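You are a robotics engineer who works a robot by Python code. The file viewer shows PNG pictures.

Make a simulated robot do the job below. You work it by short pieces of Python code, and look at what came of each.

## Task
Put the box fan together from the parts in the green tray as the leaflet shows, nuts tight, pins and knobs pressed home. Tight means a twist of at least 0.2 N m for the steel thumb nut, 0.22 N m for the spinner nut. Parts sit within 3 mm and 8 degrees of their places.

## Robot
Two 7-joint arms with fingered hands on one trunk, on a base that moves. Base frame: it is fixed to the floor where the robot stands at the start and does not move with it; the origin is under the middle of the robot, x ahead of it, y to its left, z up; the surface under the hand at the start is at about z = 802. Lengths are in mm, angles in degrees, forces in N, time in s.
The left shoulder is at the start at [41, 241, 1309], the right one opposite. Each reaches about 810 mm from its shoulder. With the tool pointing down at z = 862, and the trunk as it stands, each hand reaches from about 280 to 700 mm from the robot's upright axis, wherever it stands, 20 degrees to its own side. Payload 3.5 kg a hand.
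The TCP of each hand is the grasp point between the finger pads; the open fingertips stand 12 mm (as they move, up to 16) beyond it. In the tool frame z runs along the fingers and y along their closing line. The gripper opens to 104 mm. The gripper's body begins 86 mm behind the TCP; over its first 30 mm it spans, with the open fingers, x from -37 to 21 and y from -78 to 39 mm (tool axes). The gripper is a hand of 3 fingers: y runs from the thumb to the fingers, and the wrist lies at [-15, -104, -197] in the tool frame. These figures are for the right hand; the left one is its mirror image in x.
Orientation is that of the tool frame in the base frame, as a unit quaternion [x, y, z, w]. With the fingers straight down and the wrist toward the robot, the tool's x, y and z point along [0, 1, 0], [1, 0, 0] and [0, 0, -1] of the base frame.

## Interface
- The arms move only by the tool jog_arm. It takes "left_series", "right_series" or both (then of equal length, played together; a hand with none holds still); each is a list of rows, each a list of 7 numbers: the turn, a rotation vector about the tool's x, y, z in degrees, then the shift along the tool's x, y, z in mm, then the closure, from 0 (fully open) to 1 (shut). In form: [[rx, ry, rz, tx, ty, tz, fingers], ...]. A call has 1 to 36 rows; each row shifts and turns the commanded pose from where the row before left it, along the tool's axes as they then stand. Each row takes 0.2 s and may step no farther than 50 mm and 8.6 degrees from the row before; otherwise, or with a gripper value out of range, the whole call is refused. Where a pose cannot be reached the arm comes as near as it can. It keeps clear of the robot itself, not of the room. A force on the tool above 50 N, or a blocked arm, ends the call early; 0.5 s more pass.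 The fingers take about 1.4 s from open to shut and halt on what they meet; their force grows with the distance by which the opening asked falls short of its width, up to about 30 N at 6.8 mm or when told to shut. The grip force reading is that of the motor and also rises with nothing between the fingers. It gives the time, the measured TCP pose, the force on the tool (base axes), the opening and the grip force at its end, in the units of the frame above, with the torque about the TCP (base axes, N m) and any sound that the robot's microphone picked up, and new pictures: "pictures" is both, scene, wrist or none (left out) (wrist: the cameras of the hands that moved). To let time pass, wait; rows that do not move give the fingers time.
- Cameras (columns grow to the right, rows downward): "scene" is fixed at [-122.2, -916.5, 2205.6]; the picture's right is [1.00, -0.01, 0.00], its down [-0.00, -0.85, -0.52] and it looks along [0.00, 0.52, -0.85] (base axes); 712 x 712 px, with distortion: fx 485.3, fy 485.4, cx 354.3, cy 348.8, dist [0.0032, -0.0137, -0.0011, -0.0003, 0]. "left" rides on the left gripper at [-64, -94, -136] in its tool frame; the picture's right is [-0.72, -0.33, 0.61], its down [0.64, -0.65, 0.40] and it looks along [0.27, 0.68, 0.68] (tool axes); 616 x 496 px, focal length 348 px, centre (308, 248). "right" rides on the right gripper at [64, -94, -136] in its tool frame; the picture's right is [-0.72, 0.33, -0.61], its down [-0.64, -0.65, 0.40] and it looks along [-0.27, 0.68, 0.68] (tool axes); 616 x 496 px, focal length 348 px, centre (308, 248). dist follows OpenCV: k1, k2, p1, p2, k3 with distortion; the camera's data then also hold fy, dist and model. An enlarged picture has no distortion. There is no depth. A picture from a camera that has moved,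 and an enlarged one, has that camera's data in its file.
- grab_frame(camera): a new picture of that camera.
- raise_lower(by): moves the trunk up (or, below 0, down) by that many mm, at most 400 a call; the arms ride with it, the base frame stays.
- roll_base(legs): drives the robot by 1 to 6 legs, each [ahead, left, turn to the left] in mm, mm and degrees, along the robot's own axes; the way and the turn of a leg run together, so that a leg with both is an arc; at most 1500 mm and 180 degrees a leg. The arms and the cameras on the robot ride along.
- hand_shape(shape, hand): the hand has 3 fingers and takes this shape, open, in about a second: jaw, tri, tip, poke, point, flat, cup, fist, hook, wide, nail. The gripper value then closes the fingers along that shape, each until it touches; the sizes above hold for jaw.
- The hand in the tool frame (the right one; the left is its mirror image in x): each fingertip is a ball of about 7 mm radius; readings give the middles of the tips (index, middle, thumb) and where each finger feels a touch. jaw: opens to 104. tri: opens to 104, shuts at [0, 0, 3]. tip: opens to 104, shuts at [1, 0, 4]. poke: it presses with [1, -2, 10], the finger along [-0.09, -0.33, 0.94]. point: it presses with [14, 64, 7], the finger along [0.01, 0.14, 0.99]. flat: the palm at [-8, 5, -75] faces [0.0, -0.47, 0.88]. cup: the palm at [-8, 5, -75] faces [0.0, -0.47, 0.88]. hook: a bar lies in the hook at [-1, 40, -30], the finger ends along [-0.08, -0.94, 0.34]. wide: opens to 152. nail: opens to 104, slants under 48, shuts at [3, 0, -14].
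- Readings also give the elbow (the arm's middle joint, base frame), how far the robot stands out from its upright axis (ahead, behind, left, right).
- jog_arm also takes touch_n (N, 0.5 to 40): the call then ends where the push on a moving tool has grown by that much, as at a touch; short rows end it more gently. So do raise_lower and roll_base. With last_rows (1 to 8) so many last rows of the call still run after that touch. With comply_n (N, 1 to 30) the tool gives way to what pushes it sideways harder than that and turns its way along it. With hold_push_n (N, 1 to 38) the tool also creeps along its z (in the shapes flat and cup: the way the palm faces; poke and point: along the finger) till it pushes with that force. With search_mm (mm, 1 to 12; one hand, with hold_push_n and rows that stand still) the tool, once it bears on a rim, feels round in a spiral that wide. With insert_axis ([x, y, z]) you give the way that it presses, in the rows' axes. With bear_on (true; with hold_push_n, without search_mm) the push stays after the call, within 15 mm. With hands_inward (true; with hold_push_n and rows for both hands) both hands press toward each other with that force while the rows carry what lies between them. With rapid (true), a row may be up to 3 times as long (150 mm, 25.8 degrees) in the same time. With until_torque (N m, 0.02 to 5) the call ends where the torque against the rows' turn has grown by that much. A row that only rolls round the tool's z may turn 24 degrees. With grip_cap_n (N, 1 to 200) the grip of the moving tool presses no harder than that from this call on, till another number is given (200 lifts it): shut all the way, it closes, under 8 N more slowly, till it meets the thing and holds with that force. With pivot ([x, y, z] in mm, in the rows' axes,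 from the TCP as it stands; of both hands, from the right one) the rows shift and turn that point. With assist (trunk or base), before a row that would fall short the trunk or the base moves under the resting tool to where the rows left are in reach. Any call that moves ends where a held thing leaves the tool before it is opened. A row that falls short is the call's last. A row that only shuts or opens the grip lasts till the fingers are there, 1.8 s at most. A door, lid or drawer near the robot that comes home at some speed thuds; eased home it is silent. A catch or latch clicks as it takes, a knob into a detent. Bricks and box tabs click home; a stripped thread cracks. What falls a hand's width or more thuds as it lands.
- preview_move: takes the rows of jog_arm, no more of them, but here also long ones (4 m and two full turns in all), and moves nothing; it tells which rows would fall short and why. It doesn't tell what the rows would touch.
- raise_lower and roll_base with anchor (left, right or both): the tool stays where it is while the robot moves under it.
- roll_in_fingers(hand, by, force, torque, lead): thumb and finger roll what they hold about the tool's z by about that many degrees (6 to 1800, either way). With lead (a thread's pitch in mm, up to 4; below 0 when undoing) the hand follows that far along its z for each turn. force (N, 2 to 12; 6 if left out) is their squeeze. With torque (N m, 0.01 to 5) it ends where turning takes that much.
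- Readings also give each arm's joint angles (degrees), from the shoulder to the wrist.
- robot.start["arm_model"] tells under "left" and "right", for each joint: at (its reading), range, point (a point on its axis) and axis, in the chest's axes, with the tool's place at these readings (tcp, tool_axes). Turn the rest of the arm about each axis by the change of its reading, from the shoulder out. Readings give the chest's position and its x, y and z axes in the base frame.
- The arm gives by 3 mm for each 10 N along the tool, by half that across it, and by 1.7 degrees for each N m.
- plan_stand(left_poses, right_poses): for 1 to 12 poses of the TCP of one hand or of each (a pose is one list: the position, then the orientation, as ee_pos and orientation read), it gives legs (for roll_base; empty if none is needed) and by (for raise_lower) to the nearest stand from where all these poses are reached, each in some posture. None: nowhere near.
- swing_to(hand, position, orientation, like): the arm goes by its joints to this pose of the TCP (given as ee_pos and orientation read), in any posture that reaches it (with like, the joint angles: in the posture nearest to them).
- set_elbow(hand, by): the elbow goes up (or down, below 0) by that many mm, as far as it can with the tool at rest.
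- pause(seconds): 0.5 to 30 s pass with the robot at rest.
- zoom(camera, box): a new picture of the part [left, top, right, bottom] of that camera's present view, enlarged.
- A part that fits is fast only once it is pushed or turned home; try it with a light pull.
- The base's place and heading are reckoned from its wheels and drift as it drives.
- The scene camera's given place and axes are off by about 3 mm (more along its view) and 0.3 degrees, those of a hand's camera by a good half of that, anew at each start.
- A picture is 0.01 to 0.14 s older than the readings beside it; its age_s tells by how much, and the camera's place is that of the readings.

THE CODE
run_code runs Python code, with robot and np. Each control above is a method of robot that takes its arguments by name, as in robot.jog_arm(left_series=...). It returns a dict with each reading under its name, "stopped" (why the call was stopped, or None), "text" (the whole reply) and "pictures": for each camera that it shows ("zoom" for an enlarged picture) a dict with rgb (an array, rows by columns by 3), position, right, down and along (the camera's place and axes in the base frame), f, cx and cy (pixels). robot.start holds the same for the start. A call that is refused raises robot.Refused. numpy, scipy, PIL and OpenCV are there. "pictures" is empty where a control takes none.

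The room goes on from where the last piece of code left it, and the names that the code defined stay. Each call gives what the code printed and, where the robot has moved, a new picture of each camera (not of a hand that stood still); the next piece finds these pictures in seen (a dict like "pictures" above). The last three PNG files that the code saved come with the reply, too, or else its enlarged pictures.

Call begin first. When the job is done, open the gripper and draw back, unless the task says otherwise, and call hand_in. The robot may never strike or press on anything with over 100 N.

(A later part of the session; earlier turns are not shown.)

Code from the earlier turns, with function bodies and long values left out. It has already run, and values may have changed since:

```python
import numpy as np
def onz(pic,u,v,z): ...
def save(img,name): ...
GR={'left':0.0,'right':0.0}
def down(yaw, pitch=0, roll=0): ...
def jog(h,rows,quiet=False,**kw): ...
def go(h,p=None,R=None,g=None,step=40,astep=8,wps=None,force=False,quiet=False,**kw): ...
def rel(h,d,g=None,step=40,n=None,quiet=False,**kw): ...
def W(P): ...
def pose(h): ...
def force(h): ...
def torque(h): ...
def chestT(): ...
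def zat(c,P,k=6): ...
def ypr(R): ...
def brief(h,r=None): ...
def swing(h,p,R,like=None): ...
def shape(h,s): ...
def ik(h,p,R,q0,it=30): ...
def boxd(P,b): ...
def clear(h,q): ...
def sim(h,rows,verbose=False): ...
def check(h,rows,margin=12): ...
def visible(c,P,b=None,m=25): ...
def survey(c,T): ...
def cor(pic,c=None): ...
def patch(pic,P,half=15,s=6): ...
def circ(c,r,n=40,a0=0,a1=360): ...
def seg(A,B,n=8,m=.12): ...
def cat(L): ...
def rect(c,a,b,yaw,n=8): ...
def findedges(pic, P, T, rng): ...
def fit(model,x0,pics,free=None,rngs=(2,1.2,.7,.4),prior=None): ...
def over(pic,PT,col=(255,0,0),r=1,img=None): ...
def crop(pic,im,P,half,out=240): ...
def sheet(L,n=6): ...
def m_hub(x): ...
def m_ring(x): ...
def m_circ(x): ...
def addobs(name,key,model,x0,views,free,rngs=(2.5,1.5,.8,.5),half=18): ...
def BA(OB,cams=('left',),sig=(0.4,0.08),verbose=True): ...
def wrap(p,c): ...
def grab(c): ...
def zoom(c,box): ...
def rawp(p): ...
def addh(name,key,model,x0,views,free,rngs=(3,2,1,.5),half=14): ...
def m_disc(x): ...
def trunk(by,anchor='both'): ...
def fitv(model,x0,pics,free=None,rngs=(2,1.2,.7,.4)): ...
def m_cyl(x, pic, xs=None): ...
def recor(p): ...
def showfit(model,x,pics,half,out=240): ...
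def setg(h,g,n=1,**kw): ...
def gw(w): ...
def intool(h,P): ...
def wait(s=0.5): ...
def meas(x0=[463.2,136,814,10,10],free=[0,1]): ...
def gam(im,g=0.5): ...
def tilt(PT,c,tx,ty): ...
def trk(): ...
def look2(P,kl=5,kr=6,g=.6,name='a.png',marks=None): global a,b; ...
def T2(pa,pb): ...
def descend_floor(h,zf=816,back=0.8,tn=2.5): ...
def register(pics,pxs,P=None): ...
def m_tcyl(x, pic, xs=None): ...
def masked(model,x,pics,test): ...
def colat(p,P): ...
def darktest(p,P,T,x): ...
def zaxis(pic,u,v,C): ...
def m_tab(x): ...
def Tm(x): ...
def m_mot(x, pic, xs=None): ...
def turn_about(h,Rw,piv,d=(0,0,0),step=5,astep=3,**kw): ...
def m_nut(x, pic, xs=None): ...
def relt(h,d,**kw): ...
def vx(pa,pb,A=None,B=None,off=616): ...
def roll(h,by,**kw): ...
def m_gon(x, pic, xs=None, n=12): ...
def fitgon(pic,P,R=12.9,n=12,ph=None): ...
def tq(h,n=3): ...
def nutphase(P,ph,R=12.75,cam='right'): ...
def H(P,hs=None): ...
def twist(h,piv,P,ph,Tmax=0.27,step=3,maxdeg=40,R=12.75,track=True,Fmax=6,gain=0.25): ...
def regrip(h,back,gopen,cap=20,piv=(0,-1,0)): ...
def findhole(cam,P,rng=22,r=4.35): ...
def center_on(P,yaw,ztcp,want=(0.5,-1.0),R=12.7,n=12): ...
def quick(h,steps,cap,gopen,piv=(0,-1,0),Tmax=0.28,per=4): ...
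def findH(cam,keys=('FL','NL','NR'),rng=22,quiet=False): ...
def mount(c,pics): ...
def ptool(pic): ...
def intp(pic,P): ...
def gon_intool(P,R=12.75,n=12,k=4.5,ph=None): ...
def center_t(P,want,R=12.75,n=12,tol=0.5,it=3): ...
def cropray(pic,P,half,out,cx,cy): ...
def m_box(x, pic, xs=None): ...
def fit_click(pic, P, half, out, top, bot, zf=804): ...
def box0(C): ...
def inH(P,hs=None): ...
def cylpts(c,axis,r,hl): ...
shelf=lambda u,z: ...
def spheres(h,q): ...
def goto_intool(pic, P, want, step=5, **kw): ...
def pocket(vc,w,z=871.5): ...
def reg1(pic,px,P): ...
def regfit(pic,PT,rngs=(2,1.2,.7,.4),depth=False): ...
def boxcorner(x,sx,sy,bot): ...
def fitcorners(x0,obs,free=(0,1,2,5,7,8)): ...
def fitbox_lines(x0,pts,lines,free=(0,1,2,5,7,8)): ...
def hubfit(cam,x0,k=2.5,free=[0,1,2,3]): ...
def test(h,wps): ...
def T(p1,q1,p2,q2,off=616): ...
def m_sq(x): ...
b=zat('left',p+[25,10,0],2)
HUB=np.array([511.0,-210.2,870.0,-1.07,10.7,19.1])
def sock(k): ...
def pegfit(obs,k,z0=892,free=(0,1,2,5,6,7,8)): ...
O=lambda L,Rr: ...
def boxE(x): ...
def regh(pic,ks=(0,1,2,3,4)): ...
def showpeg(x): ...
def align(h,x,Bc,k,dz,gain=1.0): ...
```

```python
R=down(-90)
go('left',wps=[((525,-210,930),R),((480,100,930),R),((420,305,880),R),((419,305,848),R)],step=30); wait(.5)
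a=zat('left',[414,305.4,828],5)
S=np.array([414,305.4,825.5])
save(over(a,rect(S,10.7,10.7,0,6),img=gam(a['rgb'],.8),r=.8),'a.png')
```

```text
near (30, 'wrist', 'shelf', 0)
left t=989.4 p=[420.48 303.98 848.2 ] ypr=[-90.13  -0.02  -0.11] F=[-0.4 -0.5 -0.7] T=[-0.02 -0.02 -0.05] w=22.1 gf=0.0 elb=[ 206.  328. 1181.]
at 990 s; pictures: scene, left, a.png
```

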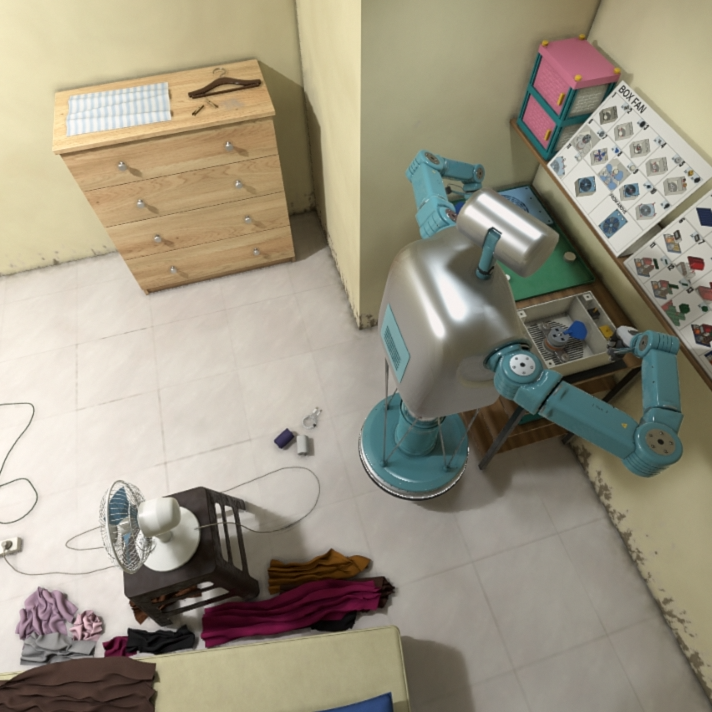

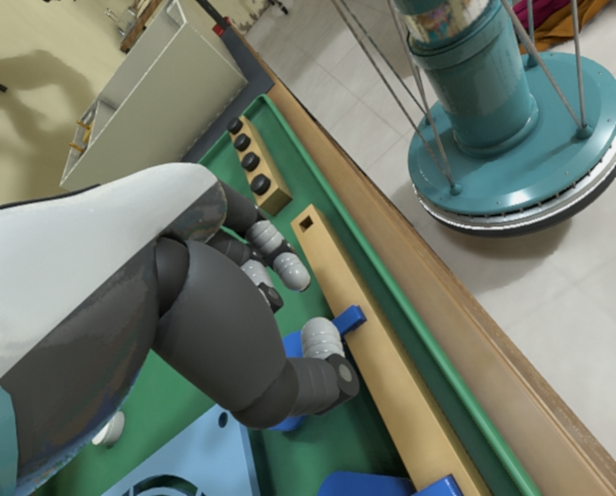

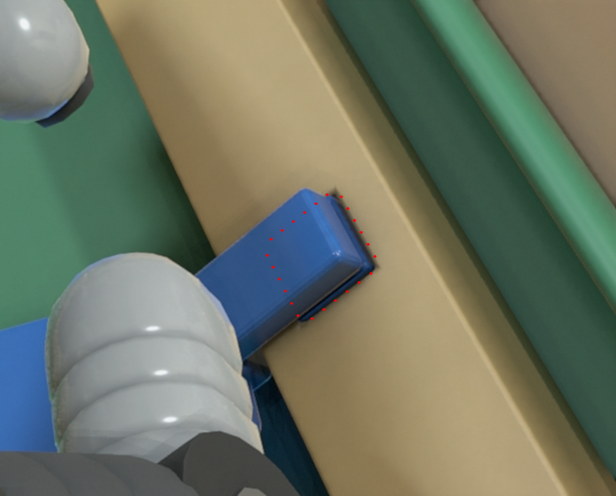

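```python
def pickblade(S,yaw):
    R=down(yaw); sg=1 if yaw<0 else -1
    t=np.array(S)+R.apply([(3.5-2*sg),1.0,0]) if sg<0 else np.array(S)+R.apply([5.5,1.0,0])
    setg('left',0.84)
    go('left',(t[0],t[1],834),R,step=5,quiet=True); wait(.5)
    go('left',(t[0],t[1],824),R,step=2,touch_n=2.5); wait(.5)
    jog('left',[[0,0,0,0,0,0,GR['left']]]*8,hold_push_n=3)
    global a,b
    a=zat('left',np.array(S)+[4,0,4],4)
    jog('left',[[0,0,0,0,0,0,1.0]]*5,hold_push_n=3,grip_cap_n=6); GR['left']=1.0
    setg('left',1.0,grip_cap_n=9); wait(.5)
    rel('left',[0,0,8],step=2,touch_n=5); wait(.5)
    b=zat('left',np.array(S)+[4,0,10],4); save(np.hstack([gam(a['rgb'],.8),gam(b['rgb'],.8)]),'a.png')
pickblade(S,-90)
```

```text
w 17.7 gf 0.1 tips [[-3.3, 14.4, -14.5], [8.6, -3.0, -48.1], [-2.0, -15.3, -15.1]] {'left_mean force': [-0.22, 0.02, -0.19], 'right_mean force': [0.07, -0.06, 0.31]}
left t=993.8 p=[418.91 305.05 823.6 ] ypr=[-90.01   0.42  -0.29] F=[ 0.2 -0.4  0.2] T=[-0.02 -0.02 -0.01] w=16.7 gf=0.0 elb=[ 216.  322. 1168.]
left t=996.2 p=[420.05 305.03 817.4 ] ypr=[-90.01   0.44  -0.18] F=[0.7 0.1 0.3] T=[-0.05  0.   -0.02] w=16.7 gf=0.1 elb=[ 219.  322. 1159.]
  left_mean force: [0.14, 0.03, 0.01]
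  left_touch: [[-6.6, 10.6, -5.9], None, None]
  right_mean force: [0.07, 0.09, -0.04]
left t=999.2 p=[419.73 302.84 815.3 ] ypr=[-90.01   0.55  -0.19] F=[ 0.8 -2.7  2.6] T=[0.01 0.01 0.01] w=9.2 gf=6.0 elb=[ 216.  322. 1165.]
  left_mean force: [1.52, -2.37, 2.96]
  left_touch: [[-2.5, 8.9, -9.0], None, [-2.3, -3.9, -10.9]]
  right_mean force: [-0.1, -0.13, 0.2]
w 8.6 gf 9.3 tips [[-4.2, 12.8, -14.0], [8.6, -2.2, -59.5], [-3.6, -10.2, -16.4]] {'left_mean force': [1.94, -1.96, 2.4], 'left_touch': [[-2.5, 7.7, -9.0], None, [-1.0, -3.9, -10.4]], 'right_mean force': [0.39, 0.17, 0.17]}
left t=1001.4 p=[419.23 303.61 822.3 ] ypr=[-90.01   0.42  -0.29] F=[-0.2 -0.  -0.8] T=[-0.02  0.02  0.  ] w=8.6 gf=8.9 elb=[ 216.  322. 1167.]
  left_touch: [[0.5, 6.8, -9.0], None, [-0.9, -4.1, -9.7]]
at 1002 s; pictures: scene, left, a.png
```

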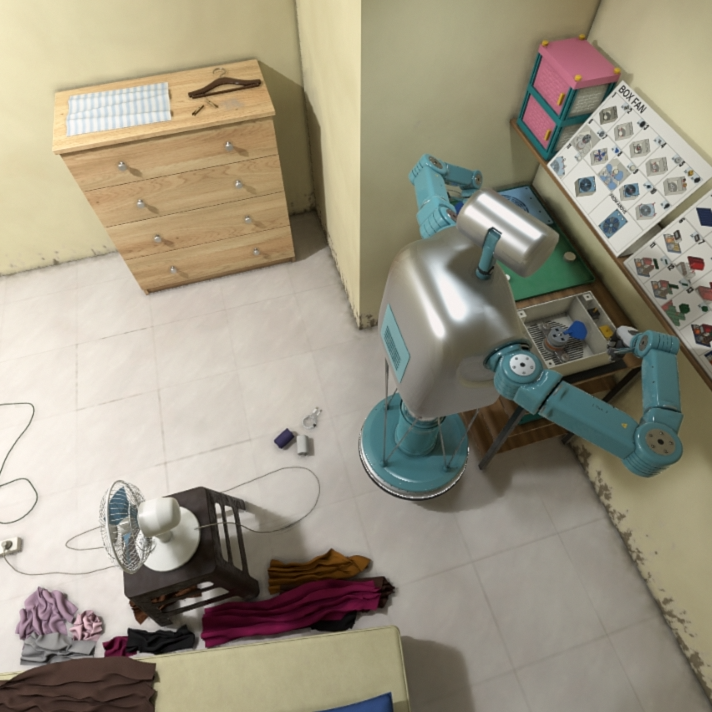

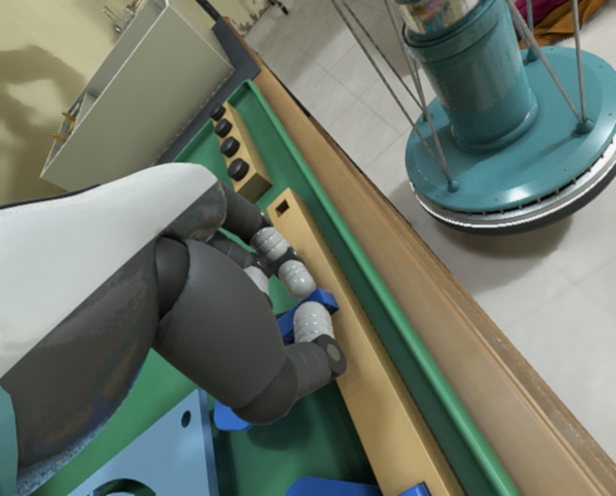

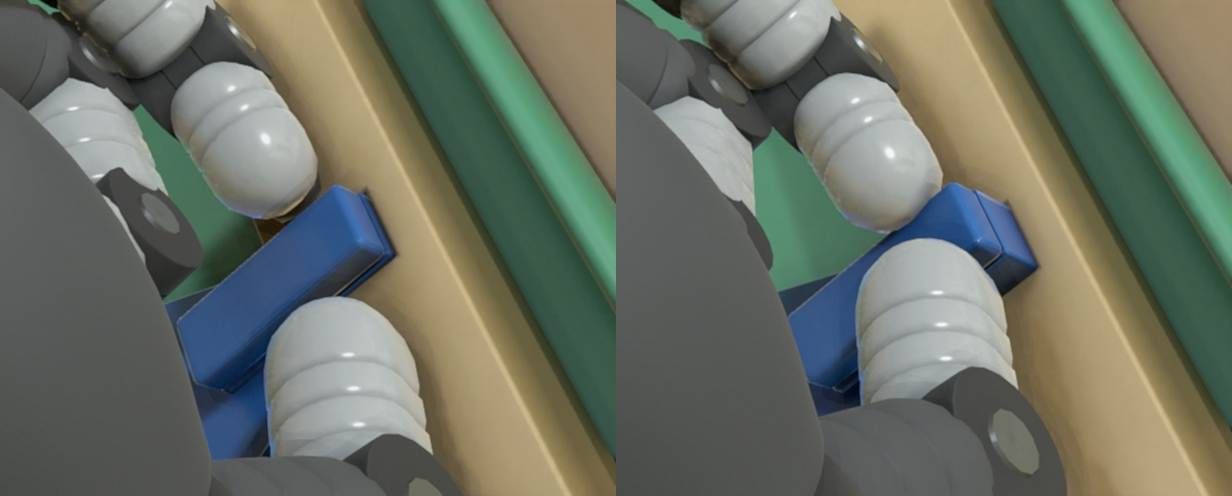

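```python
rel('left',[0,0,22],step=3,touch_n=5); 
R=down(-90); R1=down(0)
go('left',wps=[((430,300,925),R),((480,100,935),down(-45)),((510,-60,935),R1),((510.4,-186,930),R1)],step=20,astep=5)
go('left',(510.4,-186,889),R1,step=6,touch_n=3); wait(.5)
look2(sock(1)+[0,-2,8],5.5,10,0.7)
ar,br=regh(a),regh(b)
```

```text
left t=1004.0 p=[420.09 304.81 844.2 ] ypr=[-89.9    0.42  -0.29] F=[-0.1  0.3  0.1] T=[0.02 0.03 0.01] w=8.3 gf=8.8 elb=[ 203.  328. 1178.]
  left_touch: [[0.1, 6.1, -8.8], None, [-0.1, -4.1, -9.3]]
left t=1010.9 p=[ 508.47 -185.85  930.8 ] ypr=[-0.15  0.46  0.35] F=[-0.3  1.1  0.4] T=[-0.01 -0.01  0.05] w=5.1 gf=9.2 elb=[ 401.  107. 1086.]
  left_touch: [[-0.1, 6.0, -8.8], None, [0.9, -4.7, -8.5]]
left t=1013.0 p=[ 509.9  -186.68  887.2 ] ypr=[-0.15 -0.09 -0.07] F=[ 0.2 -0.6 -0.6] T=[0.01 0.02 0.01] w=5.1 gf=9.3 elb=[ 388.  107. 1071.]
  left_touch: [[-0.4, 5.7, -8.2], None, [0.8, -4.6, -8.0]]
reg [6.59 2.1  1.75] [2.58 1.86 0.   0.36] 0.046
reg [ 5.84 -2.1   0.35] [-1.81  0.75  0.    0.69] 0.012
at 1014 s; pictures: scene, left, a.png
```

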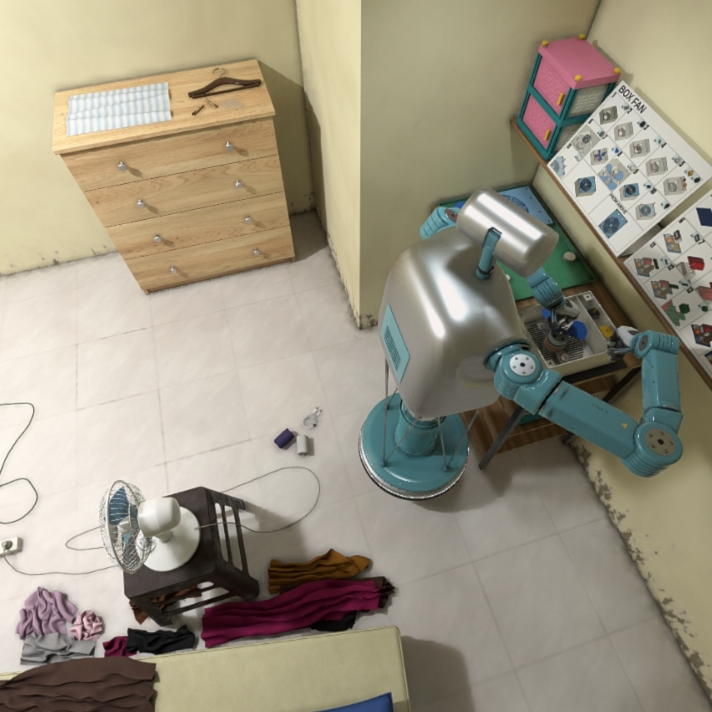

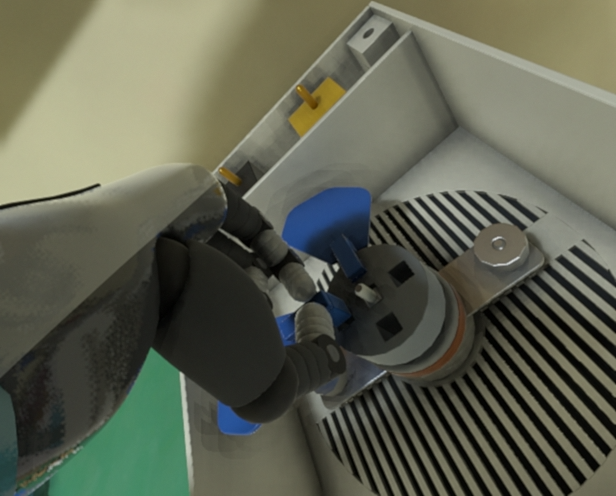

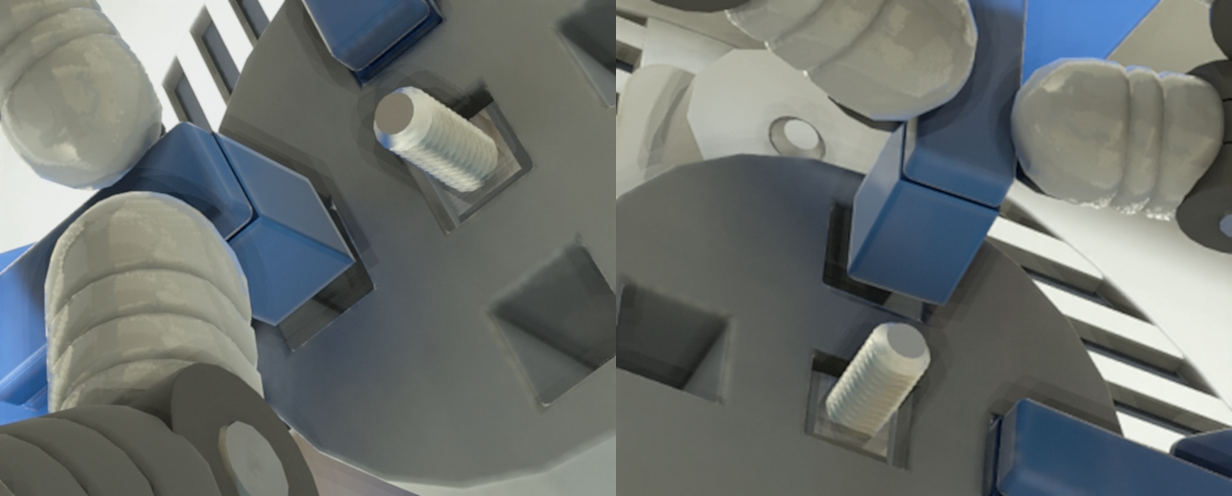

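```python
obs=O([((-1,-1,0),(213,132)),((-1,1,0),(259,215)),((-1,-1,1),(313,181)),((-1,1,1),(355,262)),((1,1,1),(275,325))],[((-1,1,0),(901,178)),((-1,-1,0),(999,210)),((-1,1,1),(848,274)),((-1,-1,1),(945,304)),((1,1,1),(853,203))])
x,Bc=pegfit(obs,1); x2,Bc2=pegfit(obs,1,free=(0,1,2,3,4,5,6,7,8)); showpeg(x)
```

```text
peg [ 511.15 -191.96  890.67   10.     10.     90.7    17.17    0.24   -3.49] err 0.6 yaw off 1.8 bottom-sock [ 0.84 -0.78  3.53]
peg [ 511.09 -192.16  890.82    9.74    9.85   90.74   17.33    0.85   -3.62] err 0.48 yaw off 1.8 bottom-sock [ 0.83 -0.8   3.53]
at 1014 s; pictures: a.png
```

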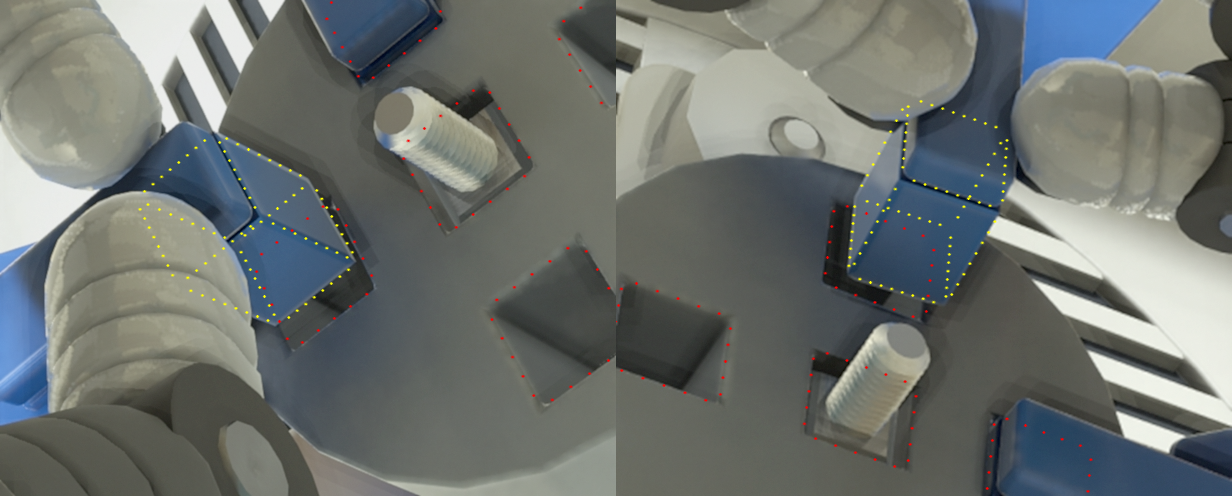

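```python
HUB[3]=-0.6
x,Bc=pegfit(obs,1)
align('left',x,Bc,1,-1.0,.9)
look2(sock(1)+[0,-2,8],5.5,10,0.7)
ar,br=regh(a,(1,2,3,4)),regh(b,(1,2,4))
```

```text
peg [ 511.15 -191.96  890.67   10.     10.     90.7    17.17    0.24   -3.49] err 0.6 yaw off 1.3 bottom-sock [ 1.   -0.78  3.53]
left t=1014.5 p=[ 510.54 -185.51  886.5 ] ypr=[-0.97 -3.16 -0.4 ] F=[-1.  -0.7  0.4] T=[0.01 0.02 0.01] w=5.1 gf=9.1 elb=[ 395.  112. 1072.]
  left_touch: [[0.4, 6.0, -8.0], None, [0.8, -4.8, -8.0]]
reg [4.96 0.7  1.4 ] [ 1.22  1.53  0.   -0.19] 0.031
reg [ 5.16 -2.1   0.35] [-1.83  0.78  0.    0.14] 0.037
at 1015 s; pictures: scene, left, a.png
```

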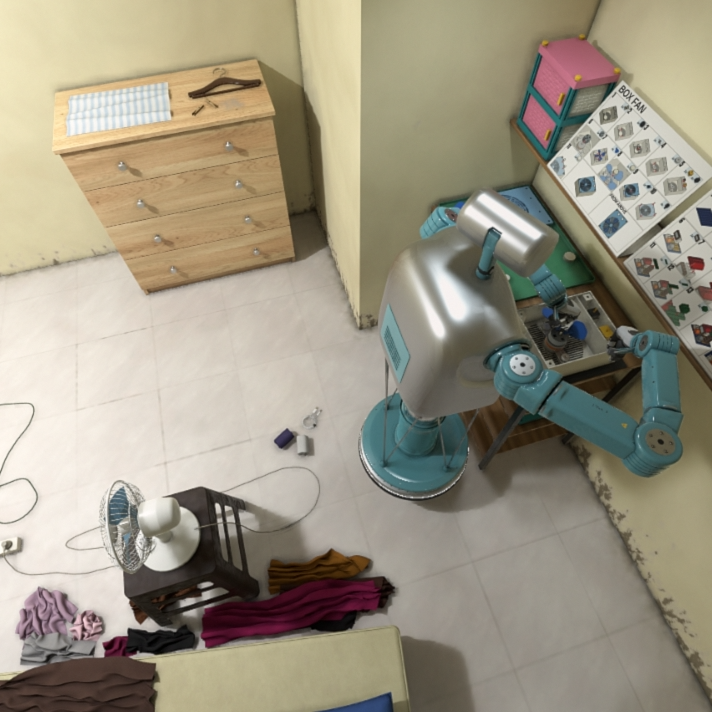

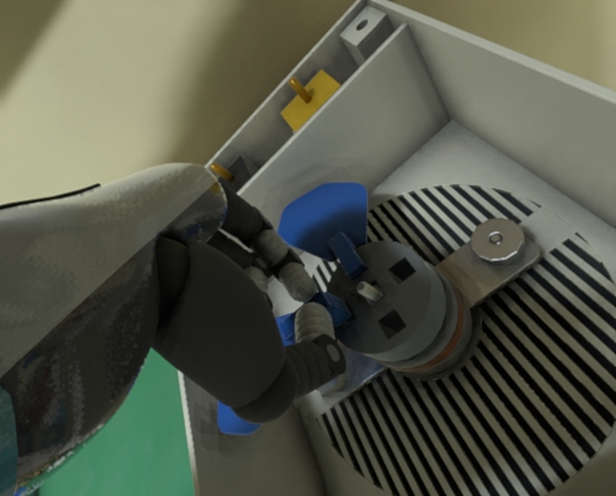

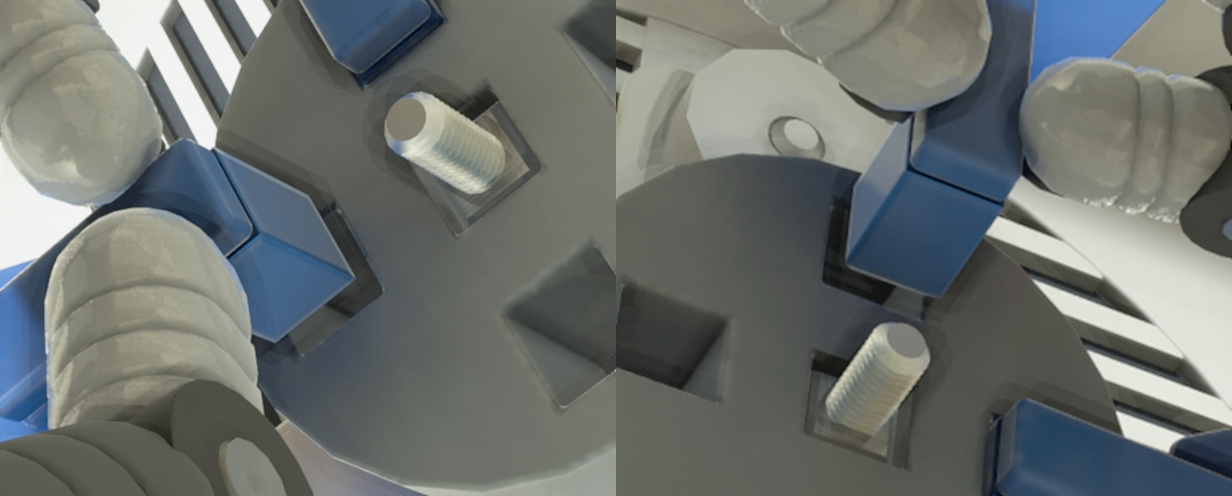

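```python
obs=O([((-1,-1,0),(213,148)),((-1,1,0),(259,232)),((-1,-1,1),(313,197)),((-1,1,1),(355,279)),((1,1,1),(274,342))],[((-1,1,0),(906,168)),((-1,-1,0),(1004,203)),((-1,1,1),(846,264)),((-1,-1,1),(939,297)),((1,1,1),(852,190))])
x,Bc=pegfit(obs,1)
d=sock(1)-Bc
if np.abs(d[:2]).max()<1.5:
    rel('left',[d[0],d[1],-1.5],step=.7,quiet=True); wait(.5)
    rel('left',[0,0,-7],step=.7,touch_n=1.8); wait(.5); print(force('left'))
look2(sock(1)+[0,-2,6],5.5,10,0.7)
```

```text
peg [ 511.69 -190.67  890.58   10.     10.     89.71   17.47    0.43   -0.98] err 0.4 yaw off 0.3 bottom-sock [0.79 0.56 3.1 ]
left t=1017.5 p=[ 510.4  -187.45  883.9 ] ypr=[-0.97 -3.16 -0.4 ] F=[0.5 0.5 0.3] T=[-0.   -0.05  0.  ] w=5.1 gf=9.1 elb=[ 390.  108. 1072.]
  STOPPED: stopped in row 4 (left hand): the force on the tool changed by as much as was asked; the commanded pose now lies on the row's line, as far along as the tool got
  left_touch: [[0.9, 6.4, -8.1], None, [1.4, -4.3, -7.7]]
  stopped in row 4 (left hand): the force on the tool changed by as much as was asked; the commanded pose now lies on the row's line, as far along as the tool got
[-0.3  0.4  1.2]
at 1018 s; pictures: scene, a.png
```

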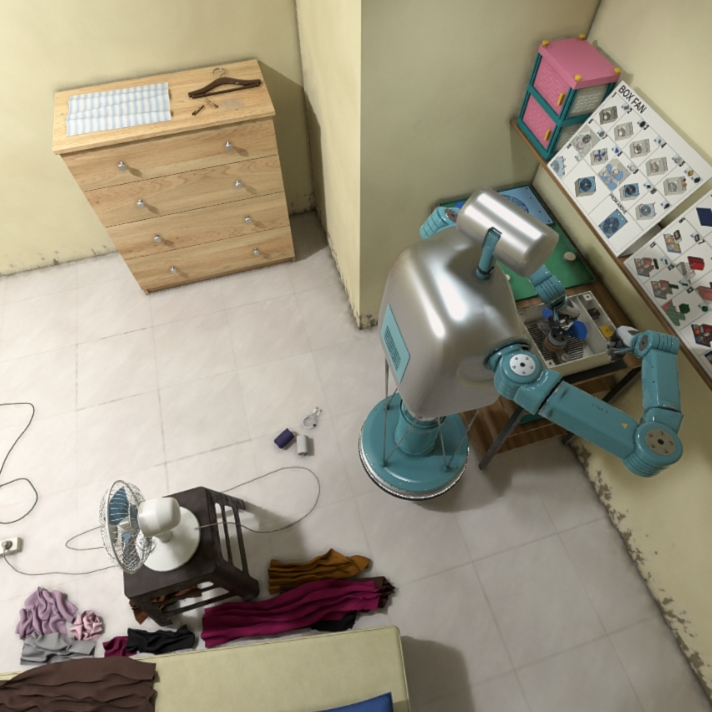

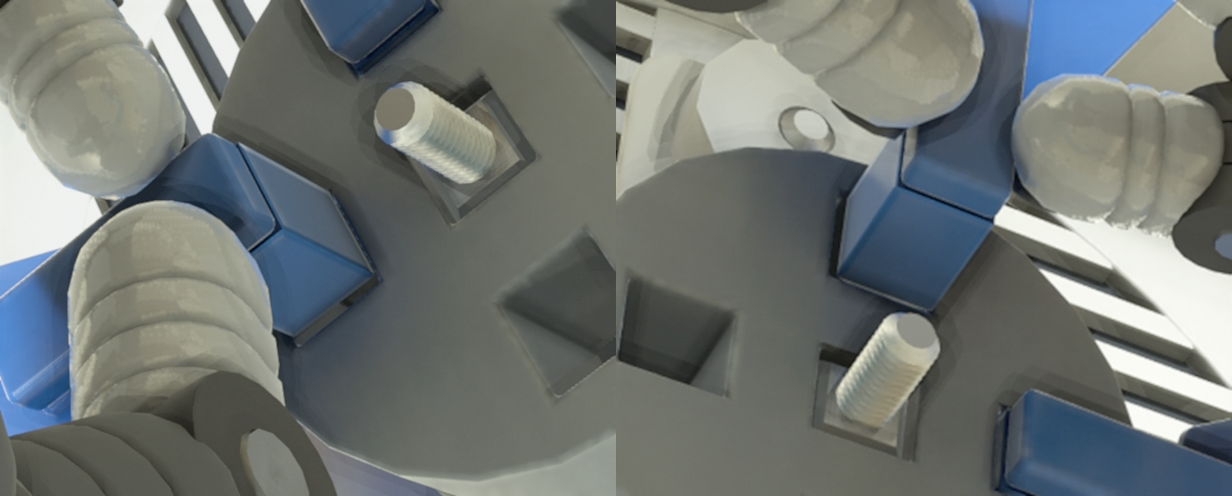

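```python
ar,br=regh(a,(1,2,3,4)),regh(b,(1,2,4))
obs=O([((-1,-1,0),(236,141)),((-1,1,0),(281,224)),((-1,-1,1),(333,192)),((-1,1,1),(375,273)),((1,1,1),(294,336))],[((-1,1,0),(899,185)),((-1,-1,0),(994,221)),((-1,1,1),(838,275)),((-1,-1,1),(931,312)),((1,1,1),(846,201))])
x,Bc=pegfit(obs,1)
d=sock(1)-Bc
rel('left',[d[0],d[1],0.7],step=.7,quiet=True); wait(.5)
rel('left',[0,0,-7],step=.7,touch_n=2); wait(.5); print(force('left'))
look2(sock(1)+[0,-2,6],5.5,10,0.7)
```

```text
reg [ 4.55  0.7  -0.  ] [1.41 0.8  0.   0.4 ] 0.029
reg [ 5.27 -2.1   0.35] [-1.96  0.4   0.    0.13] 0.063
peg [ 511.32 -191.94  887.77   10.     10.     89.26   17.07    0.82   -0.11] err 0.31 yaw off -0.1 bottom-sock [ 0.15 -0.6   0.7 ]
left t=1021.6 p=[ 508.99 -186.21  877.3 ] ypr=[-0.97 -3.66 -0.5 ] F=[0.2 0.1 0.2] T=[ 0.01 -0.03 -0.01] w=5.0 gf=8.8 elb=[ 392.  109. 1066.]
  left_touch: [[0.7, 5.3, -8.0], None, [1.0, -5.6, -8.0]]
[ 0.01 -0.32 -0.9 ]
at 1022 s; pictures: scene, left, a.png
```

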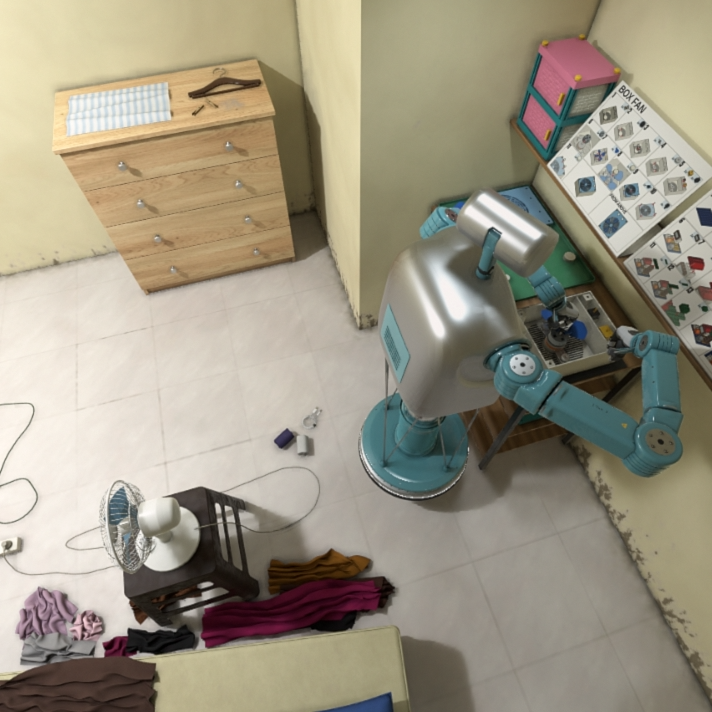

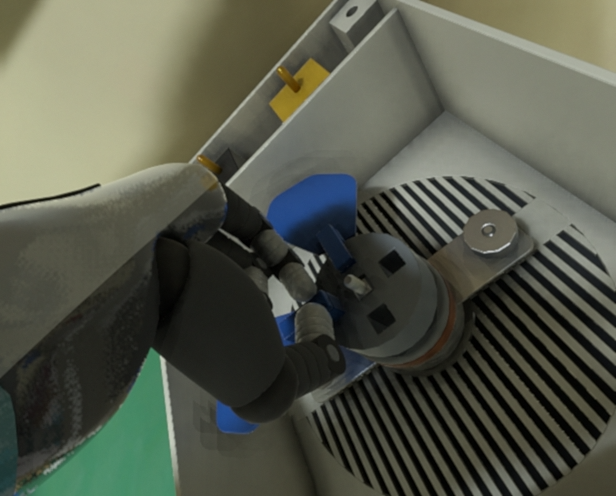

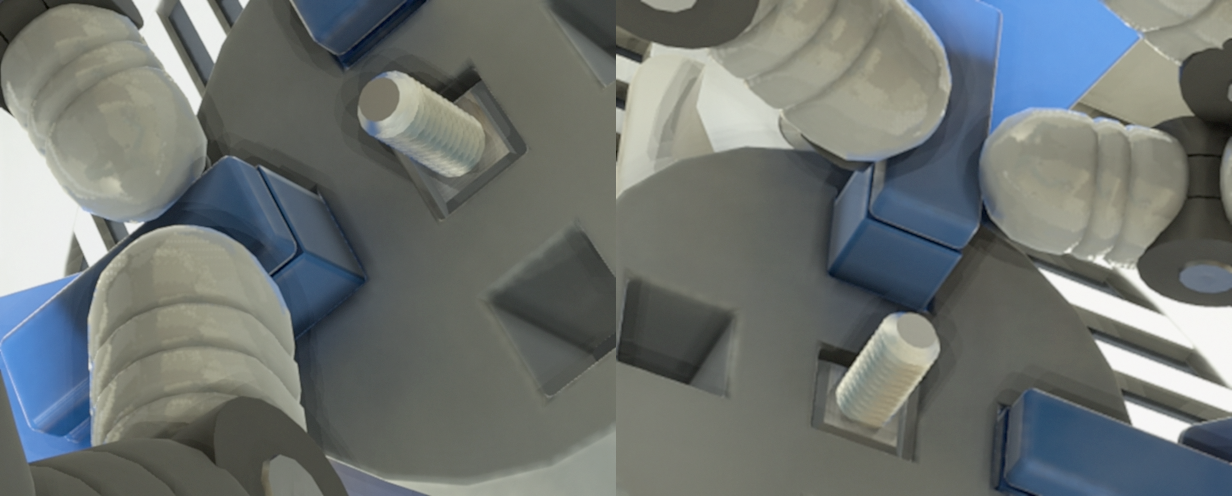

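```python
rel('left',[0,0,-14],step=.8,touch_n=4); wait(.5); print(force('left'))
setg('left',0.8); wait(.5)
rel('left',[0,0,30],step=5,touch_n=4); wait(.5)
look2(sock(1)+[0,5,2],2.5,5,0.7,name='b.png')
go('left',wps=[((510,-186,935),down(0)),((500,100,935),down(30)),((440,393,900),down(90)),((416,394,850),down(90))],step=30); wait(.5)
S=np.array([414,393.4,825.5])
a=zat('left',S+[0,0,3],5)
save(over(a,rect(S,10.7,10.7,0,6),img=gam(a['rgb'],.8),r=.8),'a.png')
```

```text
left t=1026.2 p=[ 509.34 -185.37  867.1 ] ypr=[-0.81 -3.5  -0.51] F=[ 0.8 -0.2  1.1] T=[-0.02 -0.01  0.01] w=5.1 gf=8.8 elb=[ 386.  111. 1065.]
  STOPPED: stopped in row 18 (left hand): the force on the tool changed by as much as was asked; the commanded pose now lies on the row's line, as far along as the tool got
  left_touch: [[1.9, 5.9, -8.6], None, [0.8, -4.3, -8.0]]
  stopped in row 18 (left hand): the force on the tool changed by as much as was asked; the commanded pose now lies on the row's line, as far along as the tool got
[-0.81 -0.29  0.4 ]
w 20.7 gf 0.1 tips [[-2.4, 18.3, -13.8], [9.0, -4.4, -48.1], [-3.5, -17.9, -14.7]] {'left_mean force': [-0.02, 0.01, -0.06], 'right_mean force': [0.1, -0.08, 0.28]}
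left t=1030.2 p=[ 507.7  -185.63  898.5 ] ypr=[-0.97 -3.5  -0.52] F=[-0.6 -0.2  0.3] T=[-0.01  0.01 -0.01] w=21.1 gf=0.1 elb=[ 392.  109. 1071.]
left t=1036.2 p=[420.41 393.36 846.9 ] ypr=[89.87  0.21 -0.15] F=[ 0.6  0.4 -0.9] T=[ 0.02 -0.05 -0.02] w=21.1 gf=0.0 elb=[ 175.  337. 1195.]
at 1037 s; pictures: scene, left, b.png, a.png
```

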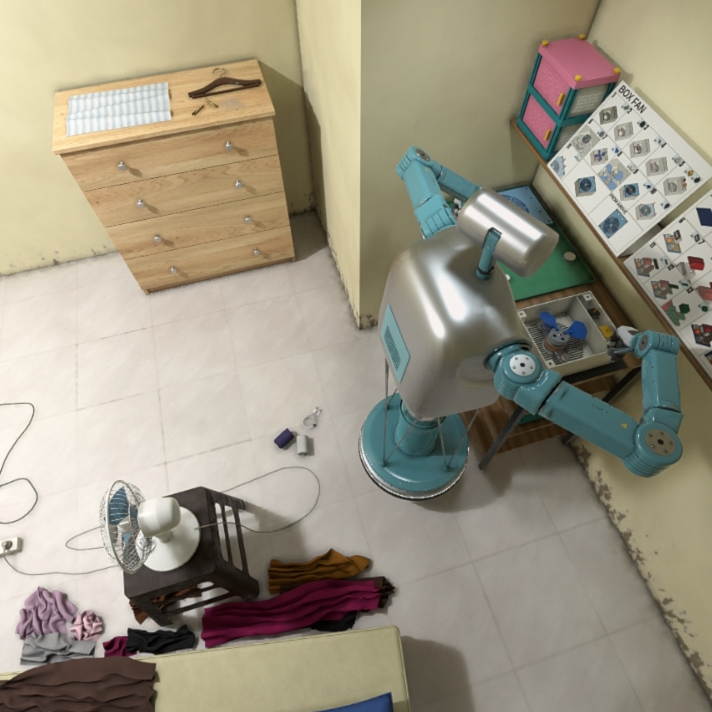

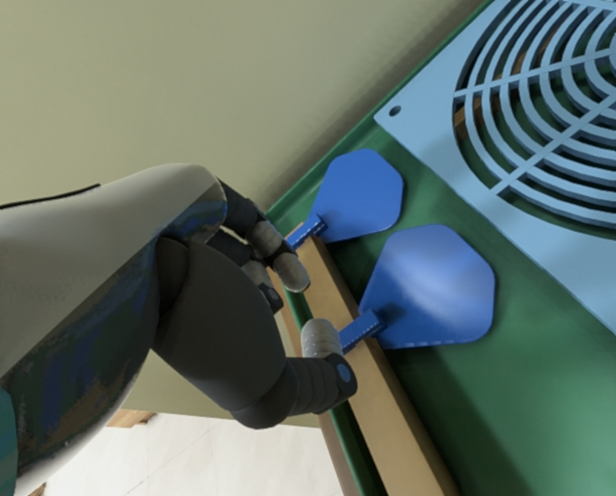

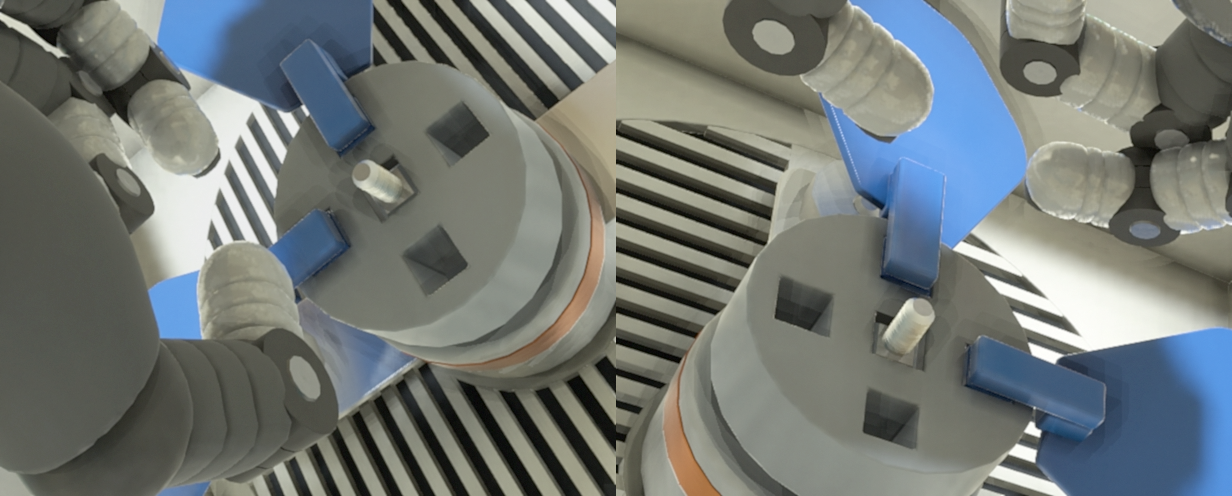

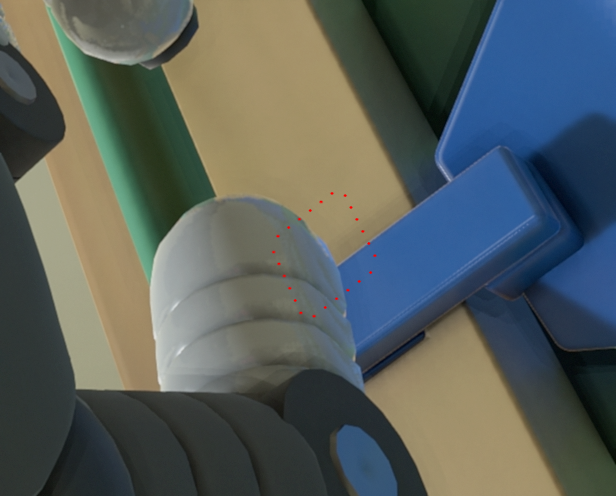

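```python
print(onz(a,426,333,825.5),onz(a,501,146,831),onz(a,548,217,831),onz(a,466,302,825.5))
a1=a
go('left',(400,385,852),down(90),step=8); wait(.5)
a=zat('left',[418,385,828],5)
save(np.hstack([gam(a1['rgb'],.8),gam(a['rgb'],.8)]),'a.png')
```

```text
[420.63 378.7  825.5 ] [439.08 387.21 831.  ] [439.55 377.9  831.  ] [426.04 378.8  825.5 ]
left t=1037.6 p=[399.28 384.96 851.3 ] ypr=[89.87 -0.24 -0.08] F=[-0.3  0.2 -0.3] T=[-0.02  0.02  0.  ] w=21.1 gf=0.0 elb=[ 161.  335. 1209.]
at 1038 s; pictures: scene, left, a.png
```

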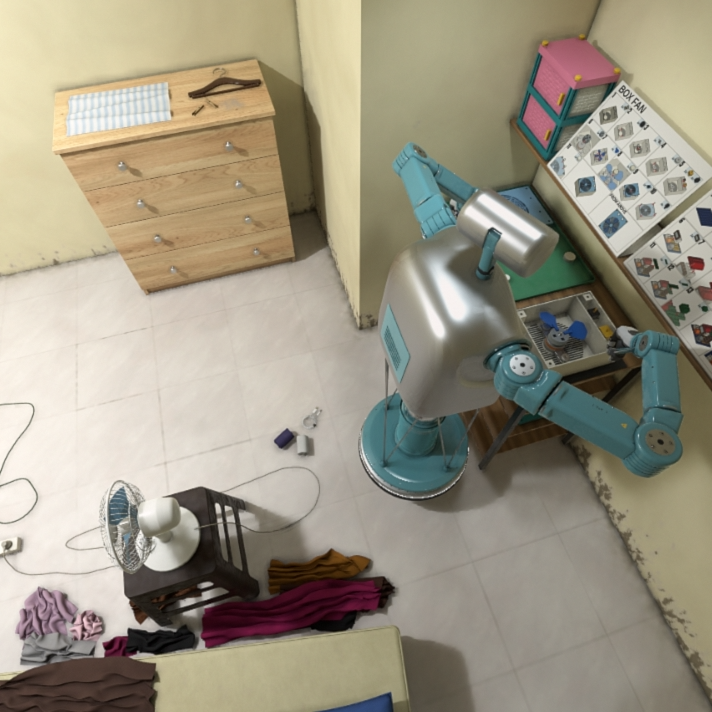

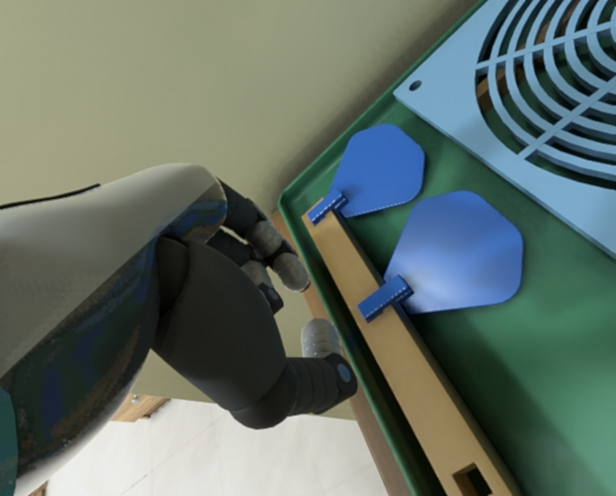

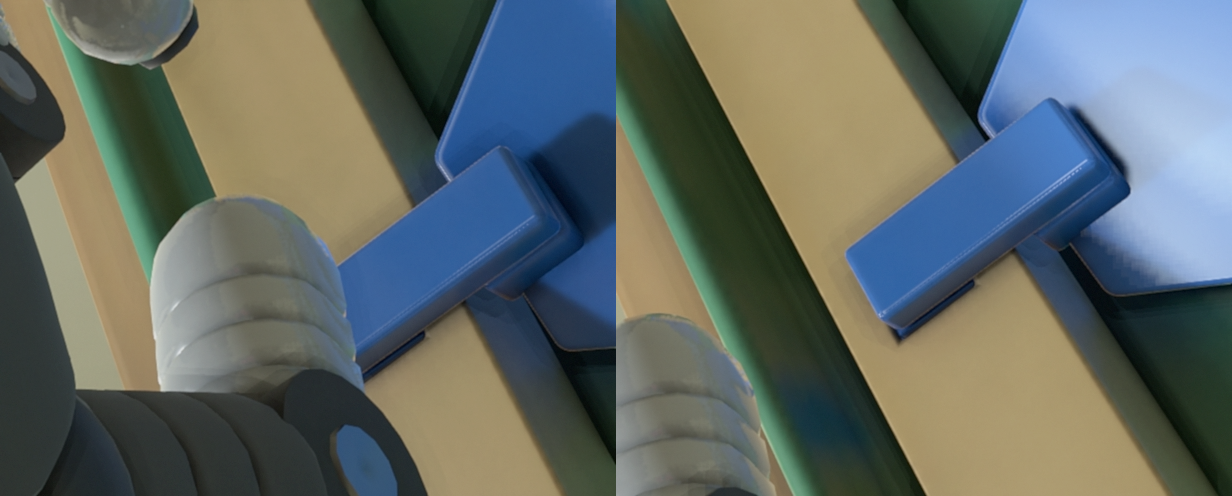

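```python
g_=grab('left')
for z in(824.5,825.5,826.5):
    print(z,onz(a,898-616,342,z),onz(a,976-616,284,z),'| sock2 far-left',onz(g_,474,463,z),'near-left',onz(g_,452,475,z),'| s4',onz(g_,316,227,z))
T(a1,(426,333),a,(976,284)); T(a1,(501,146),a,(1050,97))
```

```text
824.5 [409.13 380.02 824.5 ] [419.84 379.86 824.5 ] | sock2 far-left [418.92 306.22 824.5 ] near-left [408.87 306.34 824.5 ] | s4 [410.59 462.7  824.5 ]
825.5 [409.46 379.47 825.5 ] [420.1  379.31 825.5 ] | sock2 far-left [419.19 306.12 825.5 ] near-left [409.19 306.24 825.5 ] | s4 [410.9  461.64 825.5 ]
826.5 [409.78 378.92 826.5 ] [420.35 378.76 826.5 ] | sock2 far-left [419.45 306.03 826.5 ] near-left [409.52 306.15 826.5 ] | s4 [411.22 460.57 826.5 ]
[419.58 380.28 823.13] [0.3, 0.3]
[438.58 388.45 829.69] [0.39, 0.39]
at 1038 s; pictures: none, as the robot has not moved
```

```python
def pickblade(S,yaw,off):
    R=down(yaw); t=np.array(S)+R.apply(off)
    setg('left',0.82)
    go('left',(t[0],t[1],836),R,step=5,quiet=True); wait(.5)
    go('left',(t[0],t[1],824),R,step=2,touch_n=2.5); wait(.5)
    jog('left',[[0,0,0,0,0,0,GR['left']]]*8,hold_push_n=3)
    global a,b
    a=zat('left',np.array(S)+[4,0,4],4)
    jog('left',[[0,0,0,0,0,0,1.0]]*5,hold_push_n=3,grip_cap_n=6); GR['left']=1.0
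    setg('left',1.0,grip_cap_n=9); wait(.5)
    rel('left',[0,0,8],step=2,touch_n=5); wait(.5)
    b=zat('left',np.array(S)+[4,0,10],4); save(np.hstack([gam(a['rgb'],.8),gam(b['rgb'],.8)]),'a.png')
pickblade([414.3,386,823],90,[-1,0.7,0])
```

```text
w 19.4 gf 0.1 tips [[-2.5, 16.4, -13.1], [9.0, -4.5, -48.5], [-3.5, -16.5, -15.2]] {'left_mean force': [-0.09, 0.14, 0.09], 'right_mean force': [-0.08, 0.04, 0.38]}
left t=1042.7 p=[416.35 388.28 823.4 ] ypr=[89.87  0.27  0.31] F=[-0.9 -0.1 -0.6] T=[ 0.03 -0.02  0.01] w=18.6 gf=0.0 elb=[ 179.  332. 1184.]
left t=1045.1 p=[414.95 387.74 815.8 ] ypr=[89.74 -0.07  0.36] F=[0.2 0.1 1.9] T=[-0.02 -0.04  0.02] w=19.0 gf=0.1 elb=[ 178.  329. 1178.]
  left_mean force: [-0.1, 0.32, -0.02]
  left_touch: [[-6.4, 15.2, -6.7], None, None]
  right_mean force: [-0.04, -0.09, -0.08]
left t=1046.6 p=[414.5  388.71 816.3 ] ypr=[89.87  0.05  0.34] F=[-0.7  1.2  3.5] T=[ 0.02 -0.06  0.04] w=5.7 gf=6.0 elb=[ 182.  329. 1183.]
  left_mean force: [-0.59, 1.34, 3.44]
  left_touch: [[-2.1, 5.3, -7.8], None, [-1.1, -8.2, -10.7]]
  right_mean force: [0.0, -0.07, -0.04]
w 4.0 gf 9.4 tips [[-4.4, 8.0, -13.2], [8.8, -5.0, -56.4], [-2.7, -13.3, -15.4]] {'left_mean force': [-1.26, 1.33, 3.77], 'left_touch': [[-2.2, 4.9, -8.2], None, [-1.8, -8.1, -10.0]], 'right_mean force': [-0.05, 0.37, 0.09]}
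left t=1049.0 p=[414.74 387.39 822.7 ] ypr=[89.63 -0.07  0.36] F=[-1.2  0.9 -2.2] T=[ 0.01 -0.02  0.01] w=3.9 gf=8.6 elb=[ 179.  334. 1181.]
  left_touch: [[0.3, 2.4, -7.7], None, [-0.6, -8.2, -8.3]]
at 1050 s; pictures: scene, left, a.png
```

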